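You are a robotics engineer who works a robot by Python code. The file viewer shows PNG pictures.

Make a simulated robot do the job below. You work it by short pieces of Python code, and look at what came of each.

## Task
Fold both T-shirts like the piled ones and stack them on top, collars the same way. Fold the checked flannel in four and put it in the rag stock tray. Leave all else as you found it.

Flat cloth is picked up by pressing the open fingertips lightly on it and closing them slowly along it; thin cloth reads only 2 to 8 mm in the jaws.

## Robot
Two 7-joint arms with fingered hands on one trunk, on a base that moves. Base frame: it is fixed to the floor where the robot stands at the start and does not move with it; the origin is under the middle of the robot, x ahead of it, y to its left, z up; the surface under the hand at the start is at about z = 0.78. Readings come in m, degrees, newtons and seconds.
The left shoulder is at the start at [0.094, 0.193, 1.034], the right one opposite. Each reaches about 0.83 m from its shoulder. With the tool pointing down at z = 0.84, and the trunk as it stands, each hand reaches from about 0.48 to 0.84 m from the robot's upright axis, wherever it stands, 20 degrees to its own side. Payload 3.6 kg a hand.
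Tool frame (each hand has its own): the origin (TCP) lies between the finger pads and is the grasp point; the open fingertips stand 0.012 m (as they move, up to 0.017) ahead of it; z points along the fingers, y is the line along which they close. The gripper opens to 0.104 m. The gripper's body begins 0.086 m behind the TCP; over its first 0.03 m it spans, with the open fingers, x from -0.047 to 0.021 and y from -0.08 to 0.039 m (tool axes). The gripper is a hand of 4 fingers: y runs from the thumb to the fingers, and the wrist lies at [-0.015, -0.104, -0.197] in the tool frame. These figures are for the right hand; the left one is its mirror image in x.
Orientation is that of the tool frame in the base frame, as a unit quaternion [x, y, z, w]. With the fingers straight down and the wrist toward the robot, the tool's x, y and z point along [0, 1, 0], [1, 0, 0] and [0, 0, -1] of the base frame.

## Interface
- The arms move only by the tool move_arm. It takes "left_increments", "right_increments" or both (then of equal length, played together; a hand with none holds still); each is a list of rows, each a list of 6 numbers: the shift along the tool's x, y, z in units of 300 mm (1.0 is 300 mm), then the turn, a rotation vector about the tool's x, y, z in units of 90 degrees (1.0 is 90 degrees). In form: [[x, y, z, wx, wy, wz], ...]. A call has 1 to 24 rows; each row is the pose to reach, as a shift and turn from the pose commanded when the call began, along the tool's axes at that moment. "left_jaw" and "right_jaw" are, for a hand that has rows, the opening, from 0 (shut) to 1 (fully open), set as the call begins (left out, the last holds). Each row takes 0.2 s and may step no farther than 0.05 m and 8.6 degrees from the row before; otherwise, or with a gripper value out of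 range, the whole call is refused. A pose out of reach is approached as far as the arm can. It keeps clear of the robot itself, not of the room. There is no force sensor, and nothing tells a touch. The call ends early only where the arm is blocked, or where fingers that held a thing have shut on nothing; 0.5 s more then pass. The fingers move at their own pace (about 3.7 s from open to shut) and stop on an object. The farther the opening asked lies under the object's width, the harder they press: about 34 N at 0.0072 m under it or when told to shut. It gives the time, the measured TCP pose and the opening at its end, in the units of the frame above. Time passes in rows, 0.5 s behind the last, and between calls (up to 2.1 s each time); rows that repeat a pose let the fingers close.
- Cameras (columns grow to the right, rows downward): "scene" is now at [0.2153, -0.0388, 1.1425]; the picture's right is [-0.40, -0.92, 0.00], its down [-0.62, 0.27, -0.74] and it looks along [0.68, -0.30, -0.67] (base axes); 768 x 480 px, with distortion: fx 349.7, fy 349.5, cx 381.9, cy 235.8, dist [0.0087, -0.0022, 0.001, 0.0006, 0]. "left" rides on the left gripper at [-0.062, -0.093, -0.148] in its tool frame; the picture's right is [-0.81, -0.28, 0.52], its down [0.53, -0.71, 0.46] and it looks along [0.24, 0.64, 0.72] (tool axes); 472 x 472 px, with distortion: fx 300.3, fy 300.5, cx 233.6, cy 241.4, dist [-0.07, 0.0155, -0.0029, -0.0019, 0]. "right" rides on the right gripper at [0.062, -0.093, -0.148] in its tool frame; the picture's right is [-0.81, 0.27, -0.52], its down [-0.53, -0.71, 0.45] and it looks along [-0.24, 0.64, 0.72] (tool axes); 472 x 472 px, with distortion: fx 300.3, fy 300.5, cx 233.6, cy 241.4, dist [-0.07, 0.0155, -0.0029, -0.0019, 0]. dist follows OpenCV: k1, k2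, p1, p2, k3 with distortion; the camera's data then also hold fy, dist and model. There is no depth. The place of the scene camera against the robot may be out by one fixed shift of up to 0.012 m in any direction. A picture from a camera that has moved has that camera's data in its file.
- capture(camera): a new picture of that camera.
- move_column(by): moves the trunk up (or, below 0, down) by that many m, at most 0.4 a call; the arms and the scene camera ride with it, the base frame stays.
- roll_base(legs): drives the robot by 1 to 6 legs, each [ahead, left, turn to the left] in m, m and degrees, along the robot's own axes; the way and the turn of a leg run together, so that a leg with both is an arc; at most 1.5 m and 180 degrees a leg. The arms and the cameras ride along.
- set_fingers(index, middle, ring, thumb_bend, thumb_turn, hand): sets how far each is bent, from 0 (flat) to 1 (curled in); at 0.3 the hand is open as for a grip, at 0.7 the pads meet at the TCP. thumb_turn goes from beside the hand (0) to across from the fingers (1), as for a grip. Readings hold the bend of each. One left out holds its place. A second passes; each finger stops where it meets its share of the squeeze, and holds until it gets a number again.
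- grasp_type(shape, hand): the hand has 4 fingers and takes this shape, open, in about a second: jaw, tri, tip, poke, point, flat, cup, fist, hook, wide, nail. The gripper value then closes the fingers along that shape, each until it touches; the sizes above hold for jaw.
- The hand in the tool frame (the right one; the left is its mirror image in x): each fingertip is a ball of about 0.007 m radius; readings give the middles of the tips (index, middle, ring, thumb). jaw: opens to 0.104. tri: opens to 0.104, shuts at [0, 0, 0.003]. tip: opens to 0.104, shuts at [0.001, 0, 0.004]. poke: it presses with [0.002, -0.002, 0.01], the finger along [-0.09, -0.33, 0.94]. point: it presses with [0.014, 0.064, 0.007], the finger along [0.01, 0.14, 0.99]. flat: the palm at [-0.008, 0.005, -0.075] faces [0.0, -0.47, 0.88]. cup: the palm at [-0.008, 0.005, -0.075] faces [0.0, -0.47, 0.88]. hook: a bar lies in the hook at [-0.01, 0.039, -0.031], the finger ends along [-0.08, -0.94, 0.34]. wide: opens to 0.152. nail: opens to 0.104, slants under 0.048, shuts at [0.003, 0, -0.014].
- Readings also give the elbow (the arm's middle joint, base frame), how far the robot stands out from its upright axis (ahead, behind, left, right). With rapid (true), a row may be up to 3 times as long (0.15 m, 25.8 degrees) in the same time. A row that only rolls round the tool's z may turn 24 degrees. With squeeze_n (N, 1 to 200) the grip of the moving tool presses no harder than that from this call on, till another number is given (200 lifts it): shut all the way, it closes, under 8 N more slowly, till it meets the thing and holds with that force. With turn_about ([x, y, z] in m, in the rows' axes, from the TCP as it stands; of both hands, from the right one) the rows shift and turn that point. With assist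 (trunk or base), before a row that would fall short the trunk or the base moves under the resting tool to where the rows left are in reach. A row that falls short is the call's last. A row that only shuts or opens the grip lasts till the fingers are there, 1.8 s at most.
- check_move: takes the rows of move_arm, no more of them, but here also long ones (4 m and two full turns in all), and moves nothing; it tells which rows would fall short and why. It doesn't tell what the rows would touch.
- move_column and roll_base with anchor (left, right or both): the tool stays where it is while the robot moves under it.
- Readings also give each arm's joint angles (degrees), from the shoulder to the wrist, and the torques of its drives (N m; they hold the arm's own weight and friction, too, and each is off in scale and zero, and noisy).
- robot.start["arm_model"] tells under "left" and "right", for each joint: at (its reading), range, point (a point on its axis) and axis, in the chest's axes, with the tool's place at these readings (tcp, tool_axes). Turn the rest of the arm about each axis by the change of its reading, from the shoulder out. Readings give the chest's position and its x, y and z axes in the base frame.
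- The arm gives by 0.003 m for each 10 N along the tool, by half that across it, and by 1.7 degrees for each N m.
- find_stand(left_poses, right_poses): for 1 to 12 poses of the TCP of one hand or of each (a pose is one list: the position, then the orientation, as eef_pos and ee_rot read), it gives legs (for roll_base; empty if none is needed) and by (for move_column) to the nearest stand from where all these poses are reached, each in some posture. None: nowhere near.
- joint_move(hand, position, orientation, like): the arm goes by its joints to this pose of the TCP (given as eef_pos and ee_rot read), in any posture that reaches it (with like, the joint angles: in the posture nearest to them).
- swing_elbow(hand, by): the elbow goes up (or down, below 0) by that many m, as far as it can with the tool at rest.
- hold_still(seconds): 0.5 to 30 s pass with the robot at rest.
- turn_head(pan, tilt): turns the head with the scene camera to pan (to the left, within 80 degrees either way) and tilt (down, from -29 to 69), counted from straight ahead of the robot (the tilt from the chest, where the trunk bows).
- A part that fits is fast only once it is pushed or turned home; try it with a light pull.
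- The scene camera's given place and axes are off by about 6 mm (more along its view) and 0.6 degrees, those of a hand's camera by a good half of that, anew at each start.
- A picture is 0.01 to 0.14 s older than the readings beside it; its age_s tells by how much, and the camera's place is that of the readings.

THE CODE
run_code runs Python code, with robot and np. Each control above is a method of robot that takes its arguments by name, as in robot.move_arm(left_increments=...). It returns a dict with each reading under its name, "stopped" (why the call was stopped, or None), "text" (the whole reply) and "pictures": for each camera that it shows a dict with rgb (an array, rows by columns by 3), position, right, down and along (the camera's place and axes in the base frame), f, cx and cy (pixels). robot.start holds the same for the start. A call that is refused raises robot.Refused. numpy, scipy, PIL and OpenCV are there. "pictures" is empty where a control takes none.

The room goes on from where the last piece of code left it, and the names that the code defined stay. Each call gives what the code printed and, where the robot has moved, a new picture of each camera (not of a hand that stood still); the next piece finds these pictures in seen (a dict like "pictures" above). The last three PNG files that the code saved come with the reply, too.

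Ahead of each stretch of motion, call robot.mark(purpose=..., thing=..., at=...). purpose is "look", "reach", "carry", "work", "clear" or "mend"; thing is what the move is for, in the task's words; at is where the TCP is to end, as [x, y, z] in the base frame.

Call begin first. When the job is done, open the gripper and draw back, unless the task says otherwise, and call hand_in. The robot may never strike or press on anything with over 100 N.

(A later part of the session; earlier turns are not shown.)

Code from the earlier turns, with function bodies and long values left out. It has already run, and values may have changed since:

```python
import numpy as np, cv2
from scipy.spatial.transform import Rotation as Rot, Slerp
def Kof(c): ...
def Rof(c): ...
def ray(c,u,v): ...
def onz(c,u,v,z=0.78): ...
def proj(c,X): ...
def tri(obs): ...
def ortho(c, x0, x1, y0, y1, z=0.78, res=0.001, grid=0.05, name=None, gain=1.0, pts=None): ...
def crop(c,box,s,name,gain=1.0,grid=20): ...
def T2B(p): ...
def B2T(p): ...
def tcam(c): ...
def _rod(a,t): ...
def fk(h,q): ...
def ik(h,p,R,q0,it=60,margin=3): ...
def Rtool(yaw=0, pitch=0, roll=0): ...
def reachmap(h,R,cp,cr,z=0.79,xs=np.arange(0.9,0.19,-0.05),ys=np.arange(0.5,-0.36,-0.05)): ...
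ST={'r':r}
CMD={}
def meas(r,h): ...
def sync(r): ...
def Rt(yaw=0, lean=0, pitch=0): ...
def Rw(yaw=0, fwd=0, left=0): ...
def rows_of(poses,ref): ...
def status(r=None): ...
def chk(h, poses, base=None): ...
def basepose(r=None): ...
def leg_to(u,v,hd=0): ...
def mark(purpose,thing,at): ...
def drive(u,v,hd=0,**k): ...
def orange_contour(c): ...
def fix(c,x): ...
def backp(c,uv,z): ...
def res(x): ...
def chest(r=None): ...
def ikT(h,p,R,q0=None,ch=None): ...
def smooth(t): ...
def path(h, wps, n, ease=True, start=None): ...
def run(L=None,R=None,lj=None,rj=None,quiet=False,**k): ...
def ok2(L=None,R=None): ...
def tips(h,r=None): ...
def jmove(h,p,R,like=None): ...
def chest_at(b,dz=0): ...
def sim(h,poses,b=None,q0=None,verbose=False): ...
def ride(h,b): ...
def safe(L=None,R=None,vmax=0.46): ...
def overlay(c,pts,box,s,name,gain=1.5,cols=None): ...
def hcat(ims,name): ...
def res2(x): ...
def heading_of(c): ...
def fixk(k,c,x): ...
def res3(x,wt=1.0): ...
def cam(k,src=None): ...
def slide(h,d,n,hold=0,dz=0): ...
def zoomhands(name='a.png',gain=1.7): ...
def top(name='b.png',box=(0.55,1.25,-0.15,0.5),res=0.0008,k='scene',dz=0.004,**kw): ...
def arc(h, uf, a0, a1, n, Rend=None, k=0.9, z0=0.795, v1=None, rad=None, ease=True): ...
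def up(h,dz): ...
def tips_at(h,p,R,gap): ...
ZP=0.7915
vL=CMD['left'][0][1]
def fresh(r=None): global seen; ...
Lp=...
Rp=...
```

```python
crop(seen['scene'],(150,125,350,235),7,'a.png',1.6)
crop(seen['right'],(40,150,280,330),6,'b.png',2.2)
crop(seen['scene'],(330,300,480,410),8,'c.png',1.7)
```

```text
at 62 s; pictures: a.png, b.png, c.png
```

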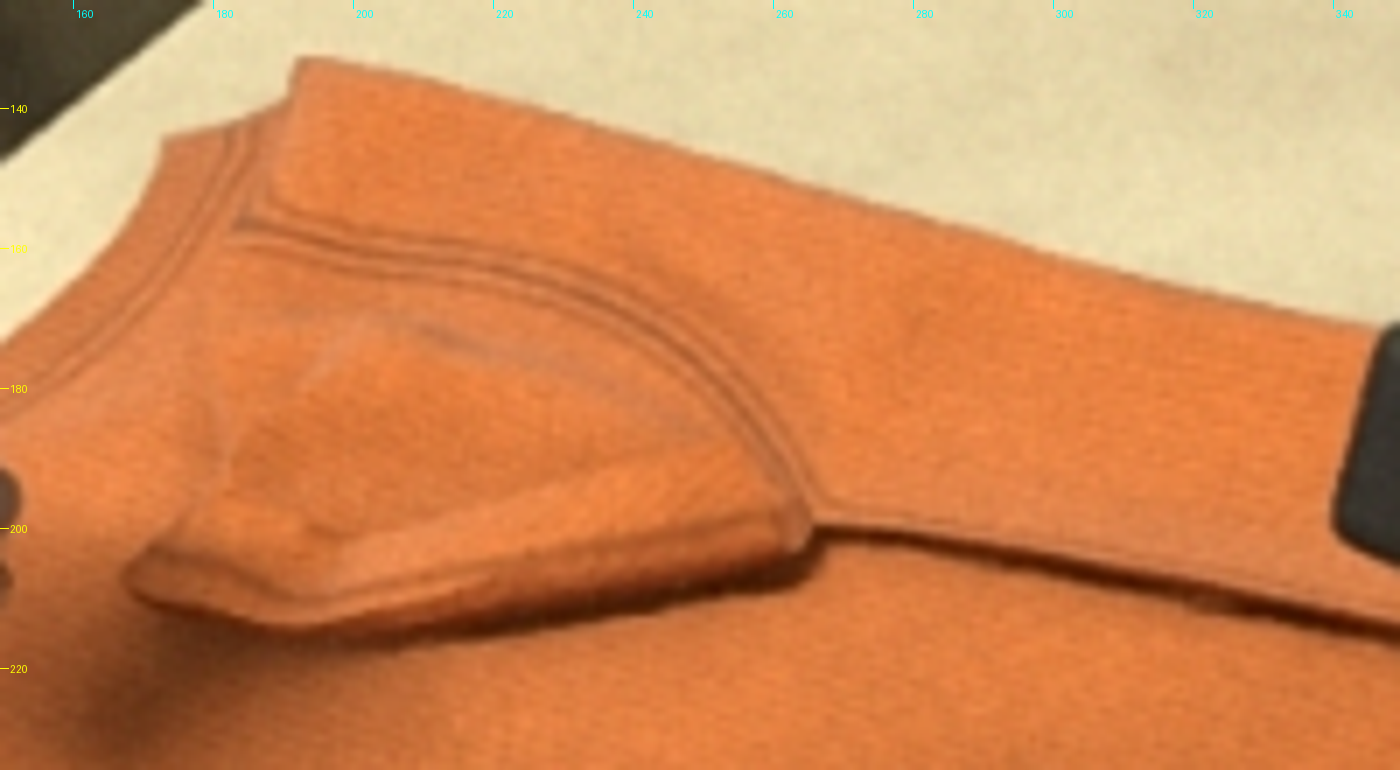

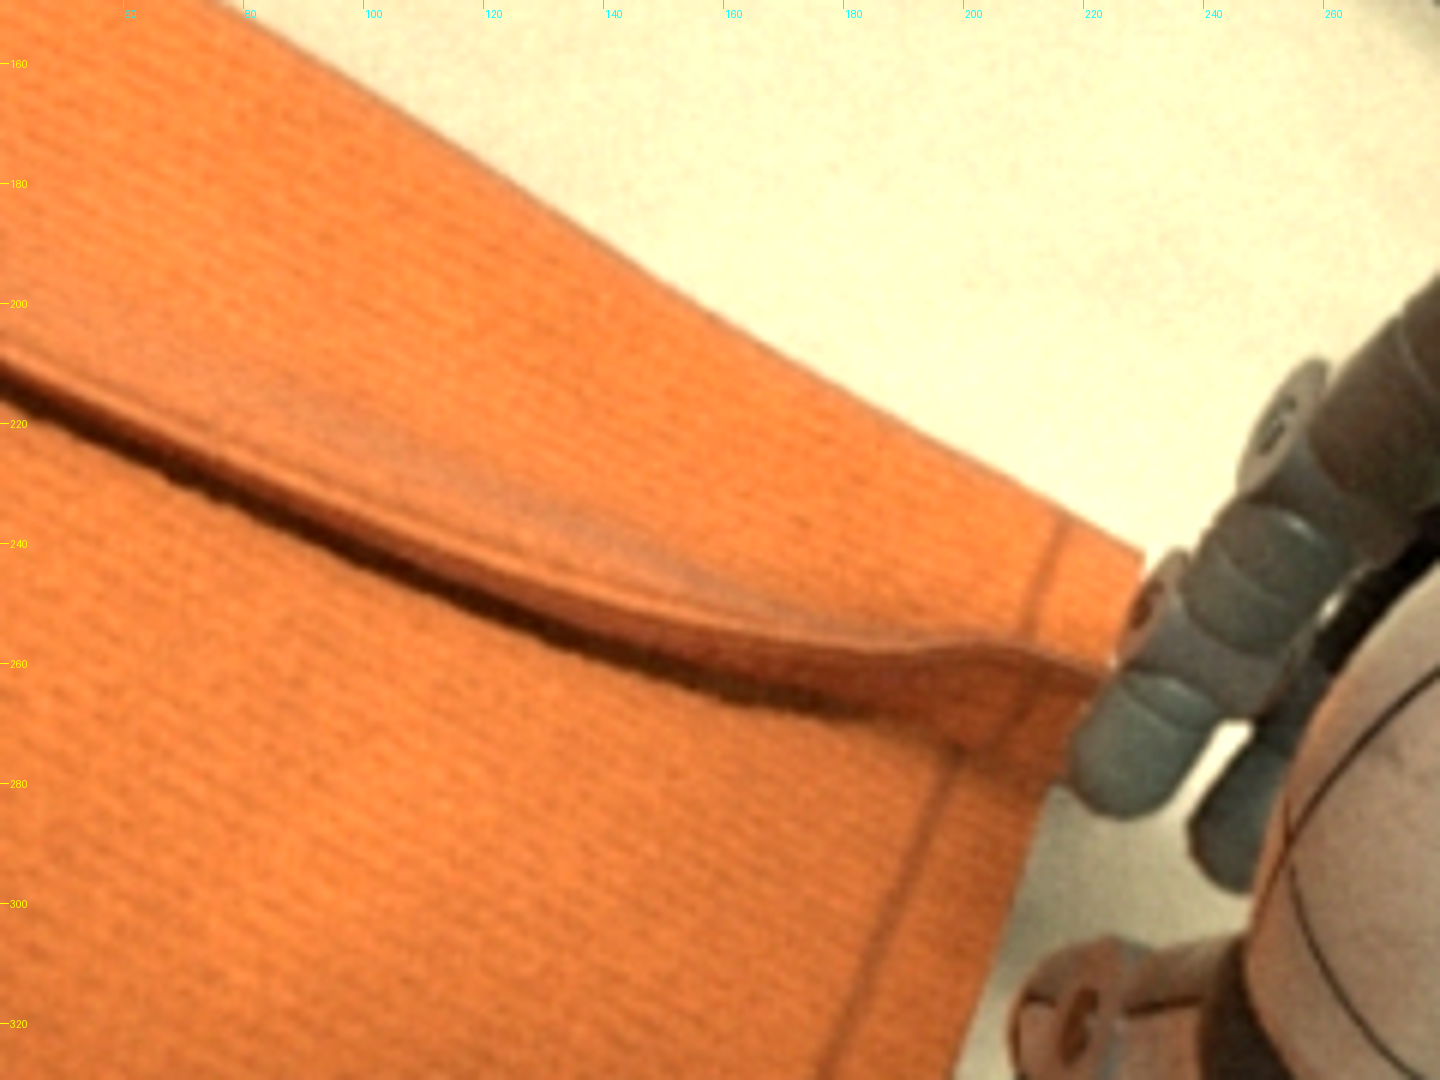

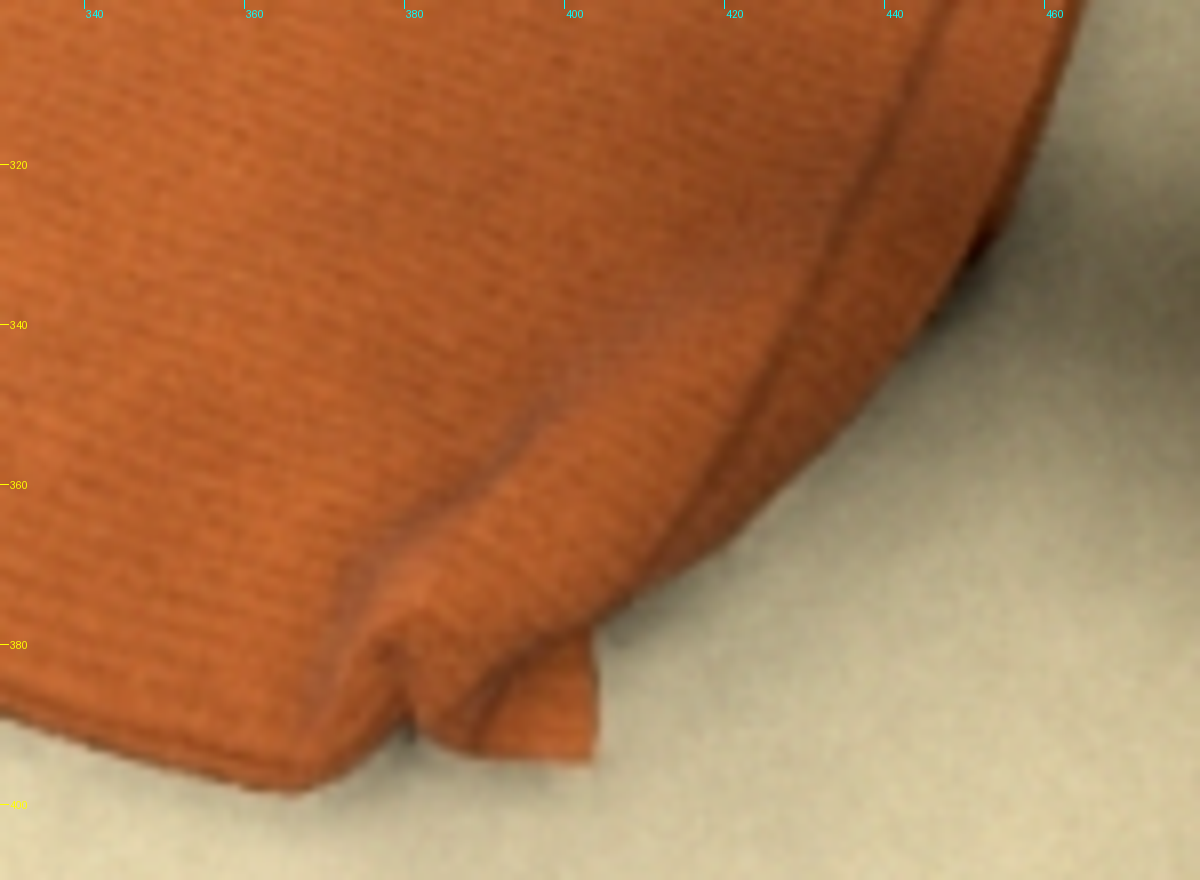

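```python
Ls=path('left',[([0.82,0.305,0.85],Rw(0,5)),([0.868,0.30,0.82],Rw(10,3)),([0.862,0.298,0.8015],Rw(10,3)),([0.80,0.275,0.799],Rw(10,3)),([0.775,0.268,0.80],Rw(10,3)),([0.77,0.28,0.84],Rw(15,0))],18)
Rs=path('right',[([0.91,-0.04,0.845],Rw(8,3)),([0.937,-0.03,0.82],Rw(12,3)),([0.932,-0.028,0.8015],Rw(15,3)),([0.895,-0.028,0.799],Rw(15,3)),([0.875,-0.028,0.80],Rw(20,3)),([0.868,-0.025,0.84],Rw(30,3))],18)
E,EL,ql=sim('left',Ls); print(E.max(),EL[::3].round(2),ql[::3].round(0),sep='\n')
E,EL,qr=sim('right',Rs); print(E.max(),EL[::3].round(2),qr[::3].round(0),sep='\n')
print(ok2(Ls,Rs))
for b in ((0.22,-0.07,0),(0.25,-0.07,0),(0.25,-0.04,0)):
  for ye,pe in ((0,-15),(-25,-20),(10,-25)):
    d=np.array([b[0]-0.408,b[1]+0.0705,0])
    Lq=path('left',[([0.625,0.312,0.795],Rw(31)),([0.66,0.315,0.845],Rw(28,-3)),([0.76,0.315,0.893],Rw(15,-10)),([0.86,0.315,0.845],Rw(ye,pe+3)),([0.893,0.315,0.81],Rw(ye,pe))],24,start=(Ls[-1][0]+d,Ls[-1][1]))
    E,EL,q=sim('left',Lq,b,q0=ql[-1]); print(b,ye,pe,E.max().round(4),EL[EL[:,1].argmax()].round(2),EL[-1].round(2),q[4].round(0),q[-1].round(0))
  Rq=path('right',[([0.715,-0.02,0.795],Rw(45)),([0.76,-0.02,0.825],Rw(45,-20)),([0.80,-0.02,0.808],Rw(45,-35))],24,start=(Rs[-1][0]+d,Rs[-1][1]))
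  E,EL,q=sim('right',Rq,b,q0=qr[-1]); print('  R',E.max().round(4),EL[-1].round(2),q[-1].round(0))
```

```text
0.0309241737861242
[[0.41 0.36 1.22]
 [0.43 0.39 1.17]
 [0.48 0.42 1.11]
 [0.5  0.43 1.08]
 [0.47 0.42 1.12]
 [0.46 0.41 1.14]]
[[ 67. 135. -60. 141.  73.  -8.  33.]
 [ 71. 124. -54. 138.  67. -23.  44.]
 [ 68. 108. -43. 132.  61. -43.  55.]
 [ 65. 101. -44. 133.  49. -48.  66.]
 [ 66. 111. -52. 141.  45. -42.  74.]
 [ 68. 115. -50. 141.  58. -42.  68.]]
0.0002760394959626549
[[ 0.8  -0.34  0.96]
 [ 0.79 -0.35  0.97]
 [ 0.79 -0.35  0.96]
 [ 0.79 -0.35  0.95]
 [ 0.78 -0.36  0.94]
 [ 0.78 -0.37  0.96]]
[[ 111.   18.  -77.  128.   39. -112.   91.]
 [ 112.   20.  -76.  122.   41. -103.   82.]
 [ 111.   20.  -77.  113.   41.  -93.   73.]
 [ 108.   22.  -80.  116.   37.  -90.   73.]
 [ 107.   23.  -81.  124.   38.  -91.   73.]
 [ 110.   25.  -78.  126.   43.  -89.   67.]]
left hand would fall short: row 13, 14, 15, 16, 17, 18 (row 13: joint 4 at its end (1 is at the shoulder); short by 0.008 m and 0.0 degrees; the last pose is in reach with the trunk moved by 0.1 m; with assist the robot looks for a place from which the rows are in reach)
left fingertips at the last pose, as now bent (base frame): [[0.823, 0.13, 0.836], [0.822, 0.147, 0.836], [0.821, 0.164, 0.84], [0.792, 0.133, 0.837]]
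right fingertips at the last pose, as now bent (base frame): [[0.86, -0.173, 0.837], [0.867, -0.188, 0.837], [0.872, -0.204, 0.842], [0.835, -0.188, 0.837]]
False
(0.22, -0.07, 0) 0 -15 0.0256 [0.32 0.44 1.06] [0.56 0.31 0.97] [ 73. 106. -54. 141.  47. -60.  84.] [107.  39. -44.  50.  56. -82.  -0.]
(0.22, -0.07, 0) -25 -20 0.0249 [0.33 0.44 1.05] [0.6  0.24 1.04] [ 72. 104. -52. 140.  46. -64.  86.] [119.  30. -42.  18.  64. -85. -40.]
(0.22, -0.07, 0) 10 -25 0.0256 [0.32 0.44 1.06] [0.6  0.25 1.01] [ 73. 106. -54. 141.  47. -60.  84.] [118.  28. -49.  26.  49. -86.   1.]
  R 0.0002 [ 0.62 -0.27  0.99] [116.   6. -71.  49.  94. -85.   3.]
(0.25, -0.07, 0) 0 -15 0.0276 [0.36 0.44 1.05] [0.56 0.33 0.96] [ 75. 110. -58. 141.  49. -56.  81.] [102.  46. -43.  64.  59. -85.   6.]
(0.25, -0.07, 0) -25 -20 0.0273 [0.35 0.43 1.06] [0.6  0.3  0.99] [ 75. 108. -57. 141.  48. -59.  85.] [111.  37. -42.  35.  68. -90. -32.]
(0.25, -0.07, 0) 10 -25 0.0276 [0.36 0.44 1.05] [0.6  0.3  0.98] [ 75. 110. -58. 141.  49. -56.  81.] [109.  38. -48.  49.  52. -93.  10.]
  R 0.0003 [ 0.65 -0.3   0.97] [113.  12. -72.  63.  93. -83.  11.]
(0.25, -0.04, 0) 0 -15 0.0309 [0.36 0.47 1.05] [0.56 0.36 0.96] [ 76. 104. -55. 141.  52. -63.  81.] [103.  47. -49.  68.  61. -84.  12.]
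(0.25, -0.04, 0) -25 -20 0.0308 [0.35 0.47 1.05] [0.59 0.33 0.98] [ 77. 101. -55. 141.  51. -67.  84.] [110.  39. -47.  44.  73. -89. -24.]
(0.25, -0.04, 0) 10 -25 0.0309 [0.36 0.47 1.05] [0.6  0.33 0.98] [ 76. 104. -55. 141.  52. -63.  81.] [110.  39. -54.  54.  56. -93.  16.]
  R 0.0003 [ 0.65 -0.29  0.98] [113.  17. -72.  67.  95. -83.  10.]
at 62 s; pictures: scene
```

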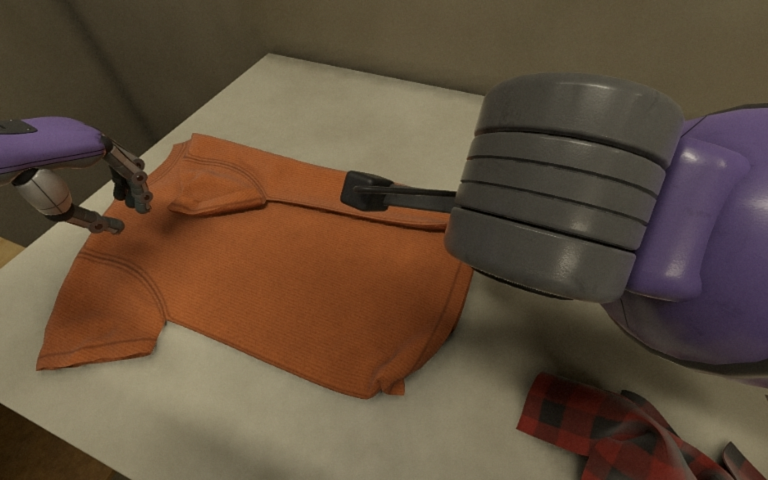

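```python
def sim_anchor(h,b1,n=12):
    b0=basepose(); q=np.array(ST['r'][h+'_joint angles'],float); EL=[];E=[]
    for t in np.linspace(0,1,n):
        q,e,el=ikT(h,*CMD[h],q,chest_at(b0+(np.array(b1)-b0)*t)); EL.append(el);E.append(e)
    EL=np.array(EL); print(h,'anchor err',round(max(E),4),'elbow max v',EL[EL[:,1].argmax()].round(2),'min z',EL[:,2].min().round(2),q.round(0)); return q
b1=(0.225,-0.075,0)
sim_anchor('left',b1); sim_anchor('right',b1)
mark("reach","orange T-shirt, stand for the near side",CMD['left'][0])
r=drive(*b1,anchor='both')
```

```text
left anchor err 0.0022 elbow max v [0.36 0.42 1.09] min z 1.09 [ 28. 102.   0. 113.  80. -37.  24.]
right anchor err 0.0 elbow max v [ 0.62 -0.32  0.99] min z 0.98 [118.  16. -79.  90.  41. -85.  71.]
t 66.5 stopped None base [ 0.2256 -0.0747] -0.1 chest z 1.0465
left [0.7532 0.3117 0.85  ] err [0. 0. 0.] ang 0.0 gap 0.0174 elbow [0.36 0.42 1.1 ] q [27.7, 102.6, -0.9, 112.2, 80.6, -35.9, 24.4]
right [ 0.8625 -0.0457  0.8499] err [0. 0. 0.] ang 0.0 gap 0.0157 elbow [ 0.62 -0.32  0.98] q [113.5, 14.5, -73.2, 89.7, 37.0, -87.5, 67.8]
at 67 s; pictures: scene, right, left
```

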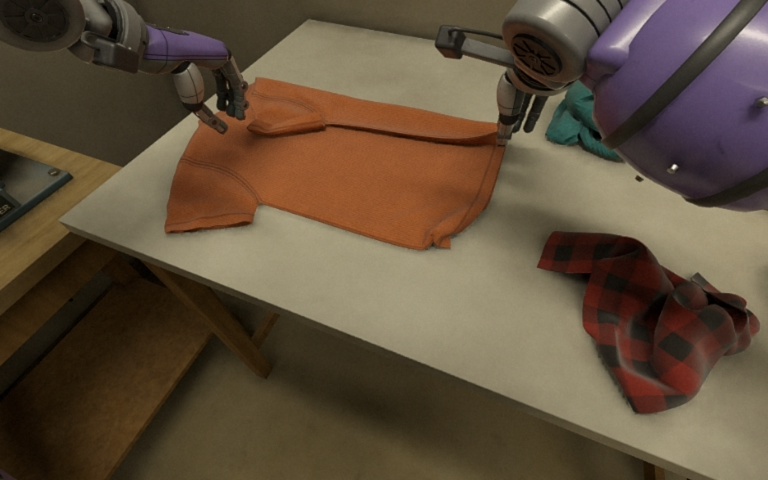

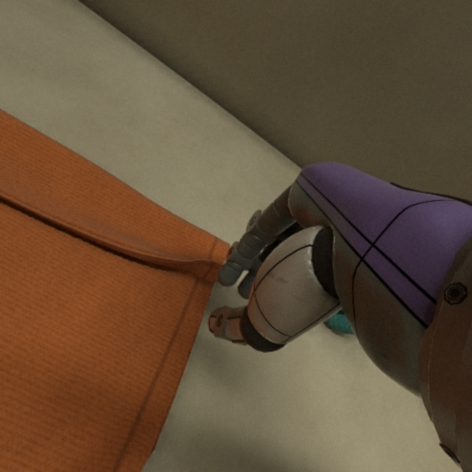

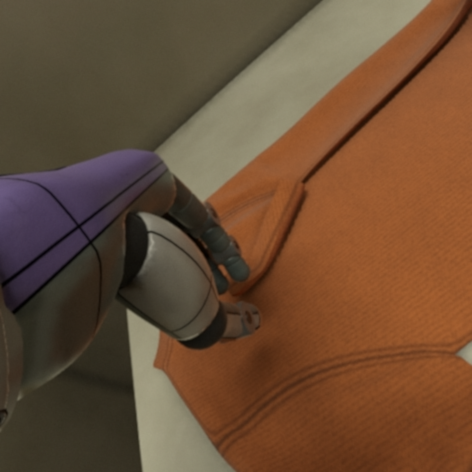

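```python
def jpreview(h,p,R,seed,n=11):
    q1,e,el=ikT(h,p,R,seed); q0=np.array(ST['r'][h+'_joint angles']); cp,cr=chest()
    print('target q',q1.round(0),'err',round(e,4),'elbow',el.round(2))
    for t in np.linspace(0,1,n):
        P_,R_,pts,_=fk(h,q0+(q1-q0)*t); print((cr@P_+cp).round(3),(cr@R_)[:,2].round(2),(cr@pts[3]+cp).round(2))
    return q1
pS=np.array([0.868,0.30,0.855])
qS=jpreview('left',pS,Rw(10,3),[100,55,-45,75,60,-70,10])
top('a.png')
```

```text
target q [ 96.  59. -45.  89.  54. -74.  32.] err 0.0 elbow [0.49 0.37 0.96]
[0.753 0.312 0.849] [ 0.11 -0.   -0.99] [0.36 0.42 1.1 ]
[0.755 0.337 0.849] [ 0.12 -0.   -0.99] [0.35 0.43 1.08]
[0.759 0.355 0.845] [ 0.12 -0.01 -0.99] [0.35 0.43 1.05]
[0.764 0.367 0.839] [ 0.12 -0.02 -0.99] [0.35 0.43 1.03]
[0.772 0.372 0.832] [ 0.11 -0.03 -0.99] [0.36 0.43 1.01]
[0.783 0.37  0.827] [ 0.1  -0.05 -0.99] [0.37 0.42 0.99]
[0.797 0.363 0.823] [ 0.09 -0.06 -0.99] [0.39 0.42 0.98]
[0.813 0.352 0.824] [ 0.08 -0.06 -1.  ] [0.41 0.41 0.97]
[0.831 0.337 0.829] [ 0.07 -0.05 -1.  ] [0.43 0.4  0.96]
[0.849 0.319 0.839] [ 0.06 -0.03 -1.  ] [0.46 0.39 0.96]
[0.868 0.3   0.855] [ 0.05  0.   -1.  ] [0.49 0.37 0.96]
at 67 s; pictures: a.png
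```

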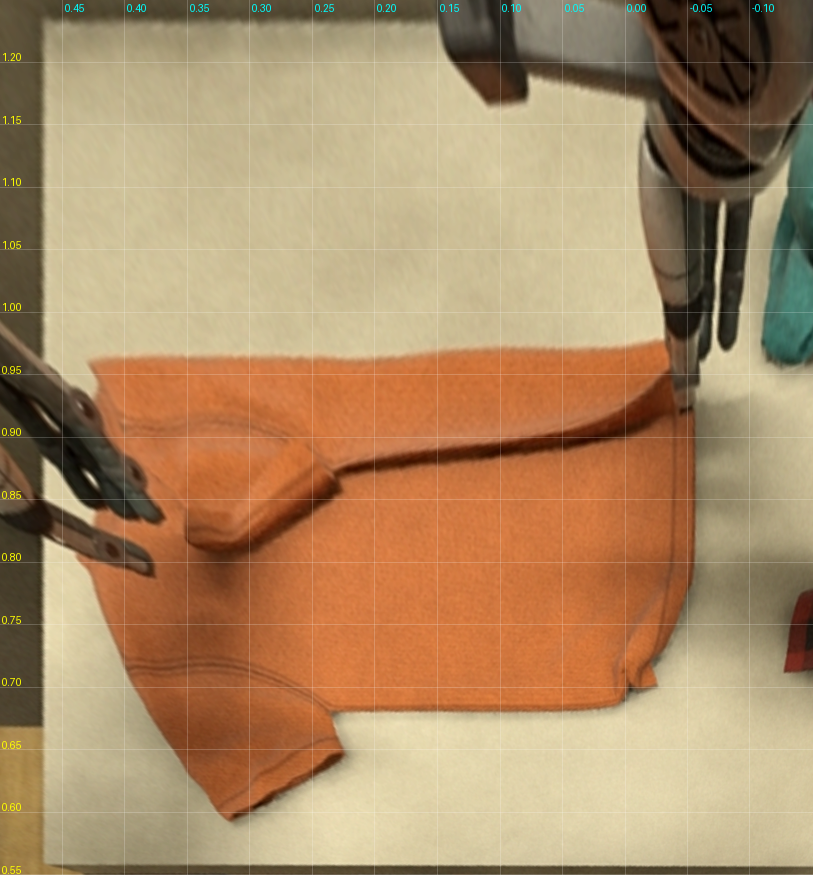

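```python
pS=np.array([0.868,0.30,0.875])
mark("reach","orange T-shirt, raised far cuff",pS)
r=jmove('left',pS,Rw(10,3),qS)
# near cuff: A top corner, n outward
A=np.array([0.593,0.317]); dcuff=np.array([0.517,-0.856]); nin=np.array([0.856,0.517])
gL=np.r_[A+0.016*dcuff+0.024*nin,0.82]
gR=np.array([0.707+0.0134,-0.017+0.0134,0.82])
Ls=path('left',[([0.874,0.30,0.82],Rw(12,3)),([0.862,0.298,0.8015],Rw(14,3)),([0.81,0.282,0.799],Rw(16,3)),([0.775,0.275,0.80],Rw(18,3)),([0.70,0.295,0.83],Rw(25,0)),(gL,Rw(31))],22)
Rs=path('right',[([0.92,-0.04,0.845],Rw(8,3)),([0.947,-0.03,0.822],Rw(12,3)),([0.938,-0.028,0.803],Rw(15,3)),([0.90,-0.028,0.799],Rw(15,3)),([0.875,-0.028,0.80],Rw(20,3)),([0.80,-0.015,0.835],Rw(33,6)),(gR,Rw(45,0))],22)
E,EL,q=sim('left',Ls); print(E.max(),q[-1].round(0))
mark("work","orange T-shirt, smooth the far flap",[0.775,0.275,0.80])
if safe(Ls,Rs): r=run(Ls,Rs)
fresh(); top('a.png',pts=np.r_[tips_at('left',gL,Rw(31),0.024),tips_at('right',gR,Rw(45),0.024)])
```

```text
t 69.2 stopped None base [ 0.2255 -0.0748] -0.1 chest z 1.046
left [0.8682 0.3004 0.8752] err [0.0002 0.0004 0.0002] ang 0.1 gap 0.0174 elbow [0.49 0.37 0.96] q [97.3, 57.9, -41.7, 89.0, 53.6, -77.4, 30.1]
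right [ 0.8622 -0.0455  0.8502] err [-0.0002  0.0002  0.0003] ang 0.0 gap 0.0157 elbow [ 0.62 -0.32  0.98] q [113.8, 14.5, -73.4, 89.8, 37.2, -87.5, 67.9]
0.00025529860482771937 [ 72. 108. -49. 140.  52. -63.  85.]
t 74.0 stopped None base [ 0.2255 -0.0748] -0.1 chest z 1.0473
left [0.6216 0.3156 0.8202] err [-0.0002 -0.0001  0.0002] ang 0.2 gap 0.0148 elbow [0.29 0.42 1.11] q [70.7, 108.8, -48.1, 140.5, 51.4, -61.9, 85.4]
right [ 0.7202 -0.0036  0.8201] err [-0.0002 -0.      0.0001] ang 0.1 gap 0.0157 elbow [ 0.61 -0.37  0.95] q [108.4, 23.0, -73.9, 112.2, 54.3, -75.6, 40.2]
at 74 s; pictures: scene, right, left, a.png
```

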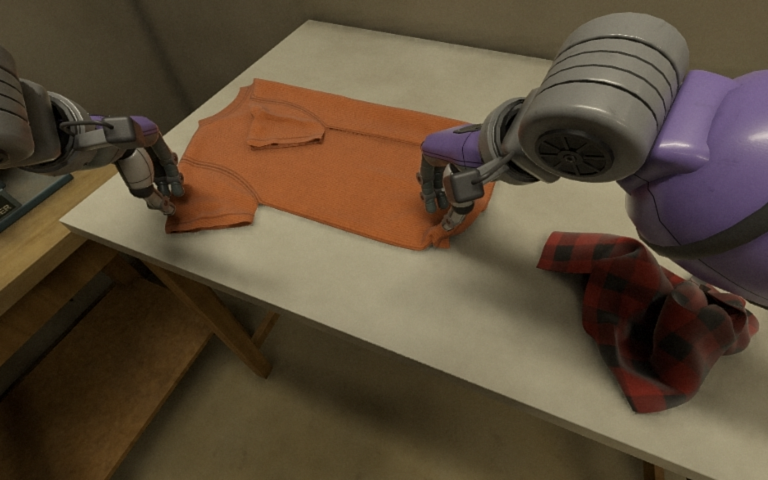

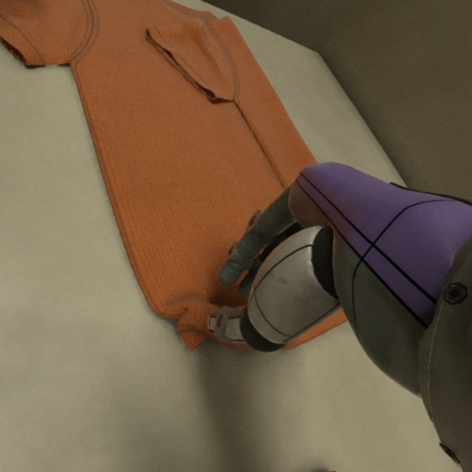

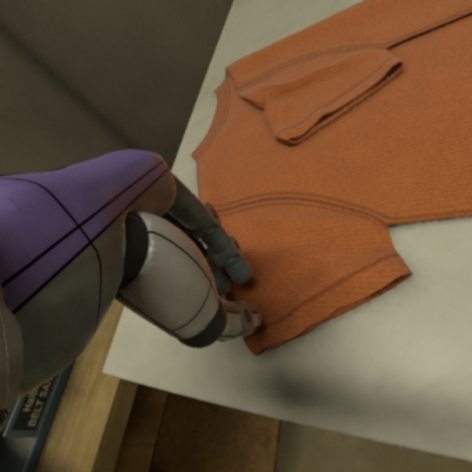

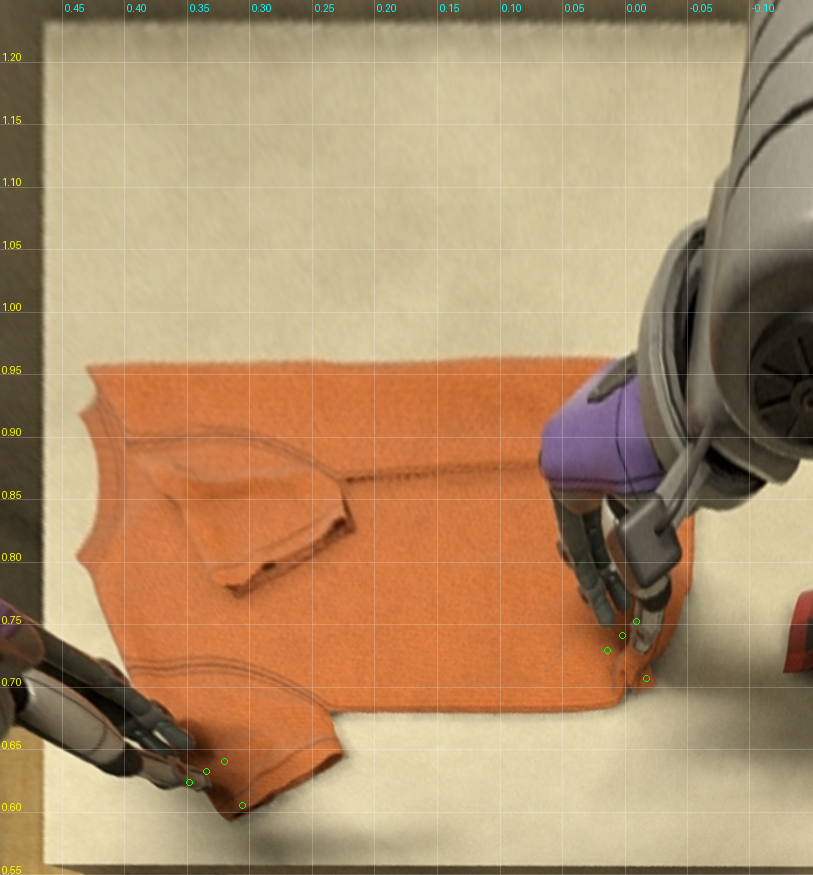

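```python
T=np.r_[tips_at('left',gL,Rw(31),0.024),tips_at('right',gR,Rw(45),0.024)]
hcat([top(None,(0.56,0.72,0.21,0.39),0.00025,'left',pts=T,grid=0.02),top(None,(0.65,0.81,-0.09,0.06),0.00025,'right',pts=T,grid=0.02)],'b.png')
crop(seen['right'],(130,250,300,370),7,'a.png',1.8)
```

```text
at 74 s; pictures: b.png, a.png
```

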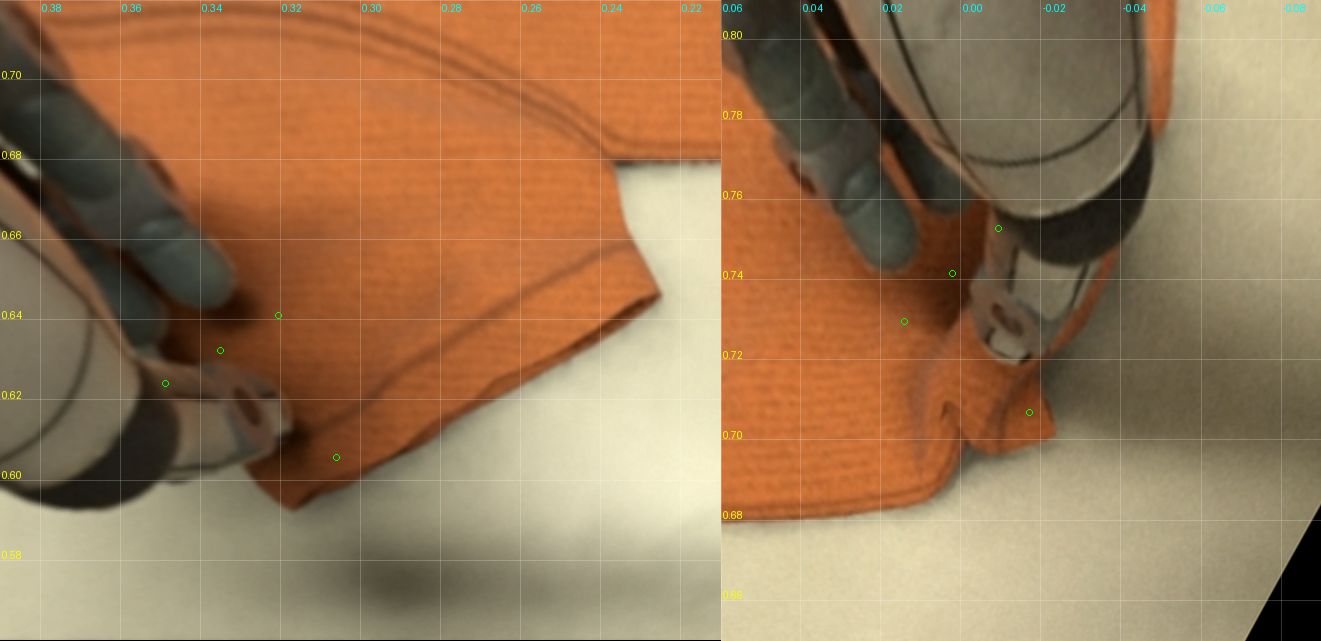

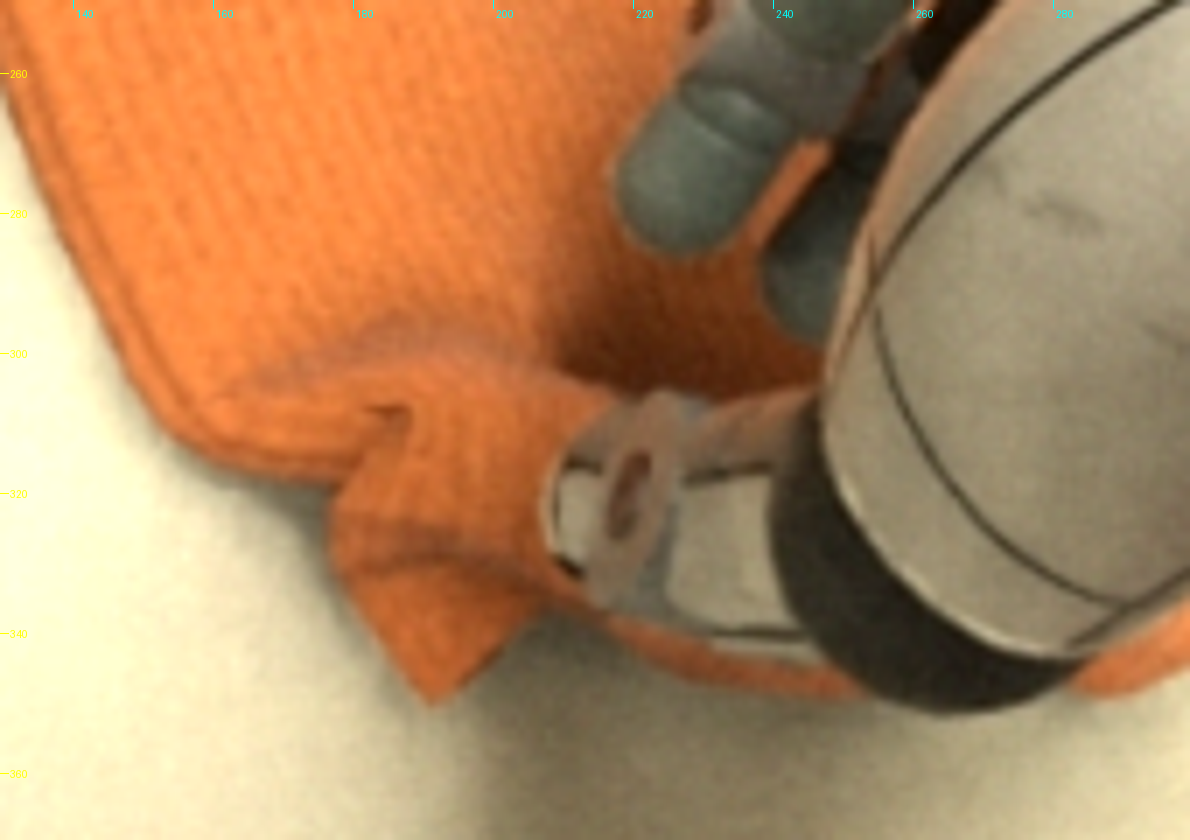

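```python
def by_thumb(t,R,gap=0.025): return (np.asarray(t,float)-R@np.array([0,-(gap/2+0.007),0.003]),R)
Rp=path('right',[by_thumb([0.705,-0.0175,0.803],Rw(45)@Rot.from_euler('x',-15,degrees=True).as_matrix()),by_thumb([0.705,-0.0175,0.7885],Rt(45,0,15))],6)
Rp+=path('right',[by_thumb([0.686,-0.048,0.7885],Rt(45,0,15))],6,start=Rp[-1])
pL=np.r_[gL[:2]+[0.001,-0.002],ZP]
Lp=path('left',[(pL,Rw(31))],12)
print(Rt(45,0,15)[:,2])
mark("mend","orange T-shirt, draw the tucked hem corner out",Rp[-1][0])
if safe(Lp,Rp): r=run(Lp,Rp,0.24,0.24)
fresh(); print(tips('right'))
hcat([top(None,(0.56,0.72,0.21,0.39),0.00025,'left',pts=tips('left'),grid=0.02),top(None,(0.65,0.81,-0.09,0.06),0.00025,'right',pts=tips('right'),grid=0.02)],'b.png')
```

```text
[ 0.183   0.183  -0.9659]
t 76.8 stopped None base [ 0.2255 -0.0748] -0.1 chest z 1.0465
left [0.6227 0.3139 0.7933] err [-0.0001  0.0002  0.0018] ang 0.2 gap 0.0246 elbow [0.3  0.42 1.1 ] q [68.6, 105.9, -51.2, 139.9, 44.8, -61.5, 88.8]
right [ 0.6981 -0.0354  0.7983] err [-0.0006 -0.0001  0.0019] ang 0.2 gap 0.0249 elbow [ 0.55 -0.44  0.91] q [96.9, 37.0, -74.3, 128.5, 34.7, -62.9, 46.0]
[[ 0.7074 -0.0177  0.7997]
 [ 0.7198 -0.0286  0.7998]
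 [ 0.7321 -0.0414  0.8037]
 [ 0.6849 -0.0476  0.7906]]
at 77 s; pictures: scene, right, left, b.png
```

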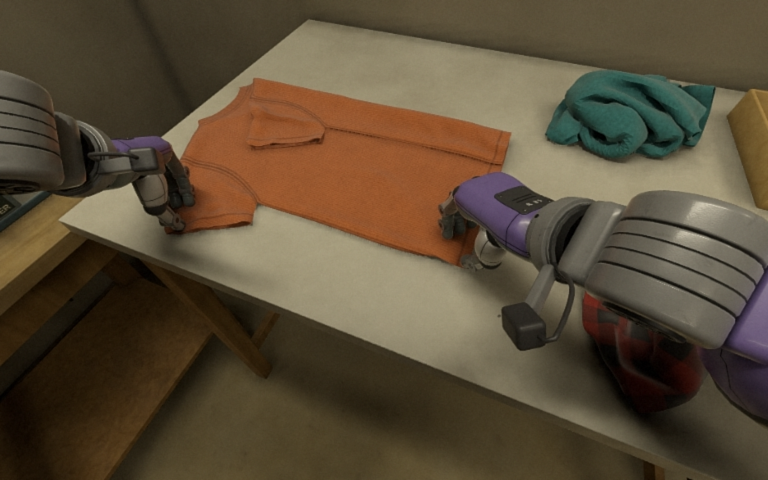

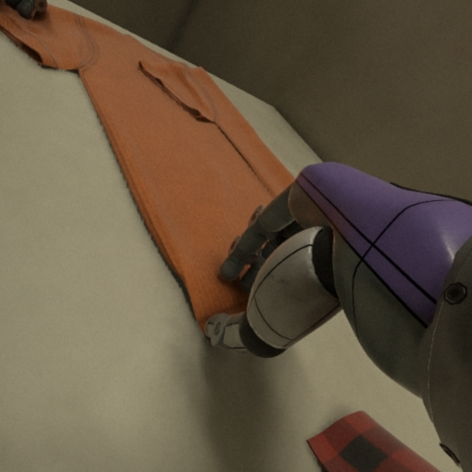

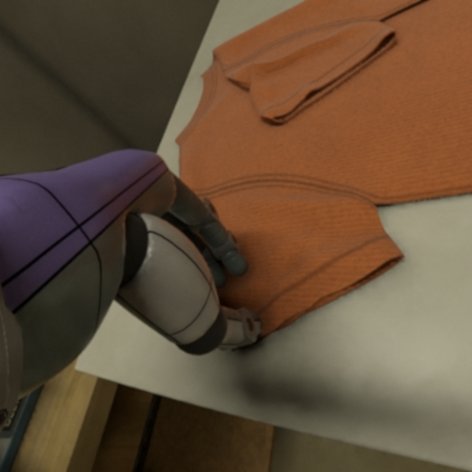

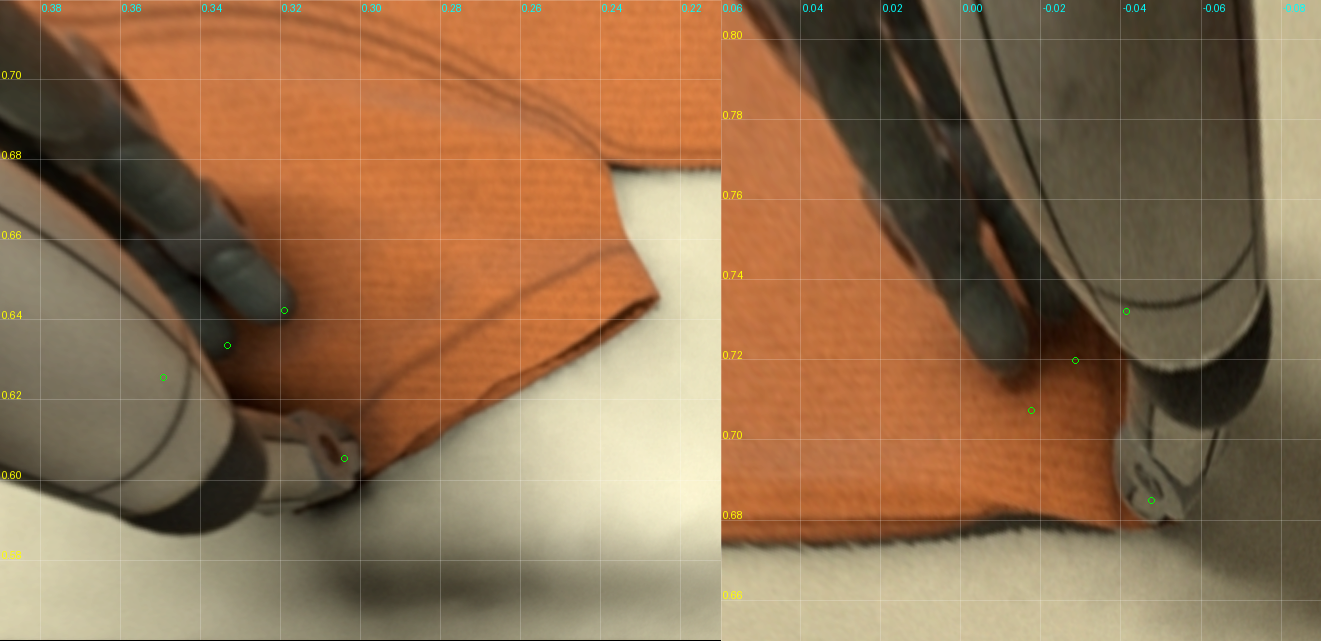

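```python
mark("reach","orange T-shirt, pinch near cuff and hem corner",CMD['left'][0])
r=run(R=path('right',[by_thumb([0.686,-0.048,0.7885],Rw(45))],3),quiet=True)
r=run(slide('left',0.011,4,2),slide('right',0.011,4,2),0,0)
vL=CMD['left'][0][1]; vR=CMD['right'][0][1]; print(CMD['left'][0],CMD['right'][0])
Lp=path('left',[([0.655,vL,0.83],Rw(29,-2)),([0.70,vL,0.868],Rw(23,-6)),([0.752,vL,0.882],Rw(15,-11)),([0.81,vL,0.865],Rw(6,-16)),([0.848,vL,0.835],Rw(1,-19)),([0.862,vL,0.814],Rw(0,-20))],19)
Rp=path('right',[([0.716,vR,0.808],Rw(45,-6)),([0.748,vR,0.823],Rw(45,-20)),([0.775,vR,0.819],Rw(45,-30)),([0.788,vR,0.810],Rw(45,-35))],19)
E,EL,q=sim('left',Lp); print(E.max(),q[::3].round(0))
mark("work","orange T-shirt, fold the near side in",Lp[-1][0])
if safe(Lp,Rp): r=run(Lp,Rp)
fresh(); top('a.png')
```

```text
t 79.6 stopped None base [ 0.2255 -0.0748] -0.1 chest z 1.0466
left [0.6317 0.319  0.7938] err [-0.0006 -0.0004  0.0023] ang 0.2 gap 0.0 elbow [0.31 0.42 1.09] q [68.4, 104.7, -50.1, 137.6, 46.1, -61.6, 86.7]
right [ 0.7071 -0.0264  0.7933] err [-0.0004  0.0001  0.0018] ang 0.2 gap 0.0029 elbow [ 0.59 -0.39  0.94] q [105.8, 28.1, -76.2, 117.0, 51.6, -72.7, 41.2]
[0.6322 0.3194 0.7915] [ 0.7076 -0.0264  0.7915]
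0.00027490970917760146 [[ 69. 104. -49. 137.  48. -62.  85.]
 [ 70. 101. -41. 133.  58. -68.  75.]
 [ 74.  87. -30. 122.  65. -83.  57.]
 [ 88.  68. -30. 104.  62. -97.  36.]
 [ 97.  56. -35.  83.  59. -97.  18.]
 [102.  47. -39.  66.  57. -94.   6.]
 [104.  43. -40.  57.  56. -90.   1.]]
t 84.1 stopped None base [ 0.2255 -0.0748] -0.1 chest z 1.0467
left [0.8619 0.3199 0.8138] err [-0.0001  0.0006 -0.0002] ang 0.3 gap 0.0 elbow [0.55 0.32 0.96] q [103.8, 43.8, -41.0, 57.2, 56.9, -89.9, 1.4]
right [ 0.7875 -0.0266  0.8104] err [-0.0005 -0.0002  0.0004] ang 0.2 gap 0.0 elbow [ 0.63 -0.29  0.97] q [112.4, 8.9, -67.4, 57.9, 89.9, -86.1, 8.2]
at 84 s; pictures: scene, right, left, a.png
```

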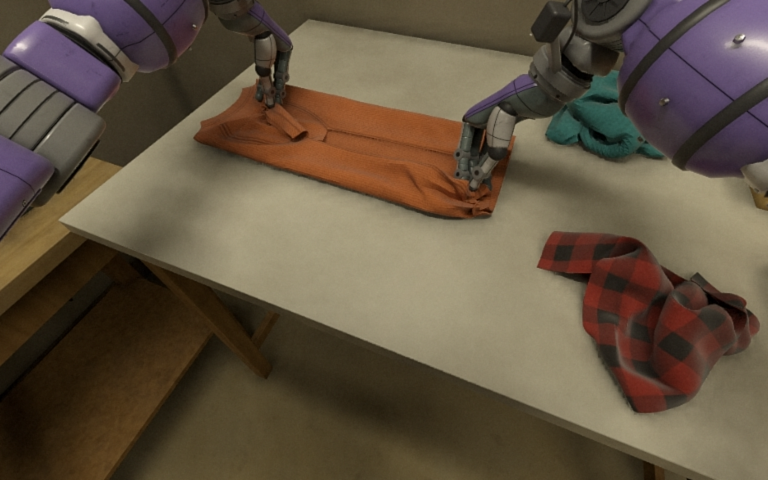

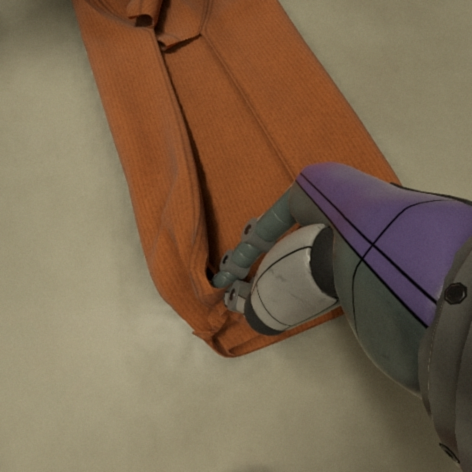

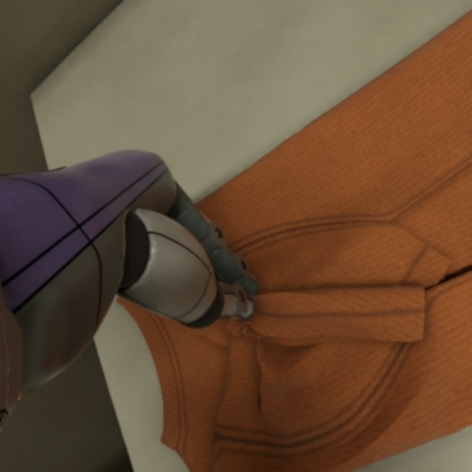

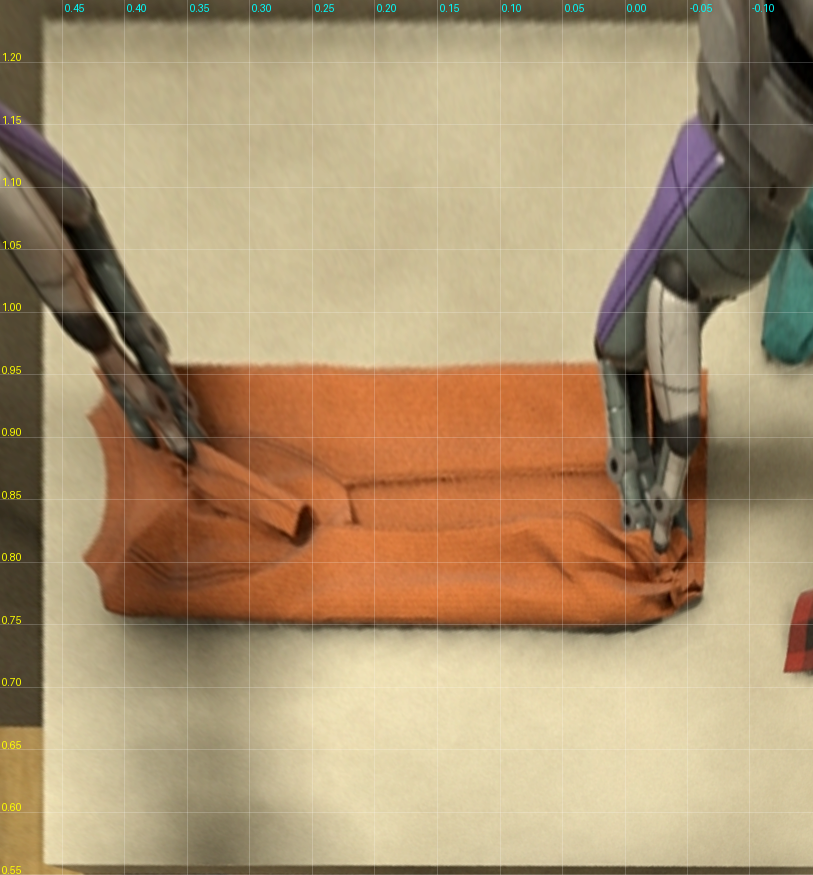

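```python
crop(seen['scene'],(400,130,530,230),10,'a.png',1.7)
crop(seen['right'],(130,220,300,370),7,'b.png',1.9)
crop(seen['left'],(150,220,472,472),4,'c.png',1.9)
```

```text
at 84 s; pictures: a.png, b.png, c.png
```

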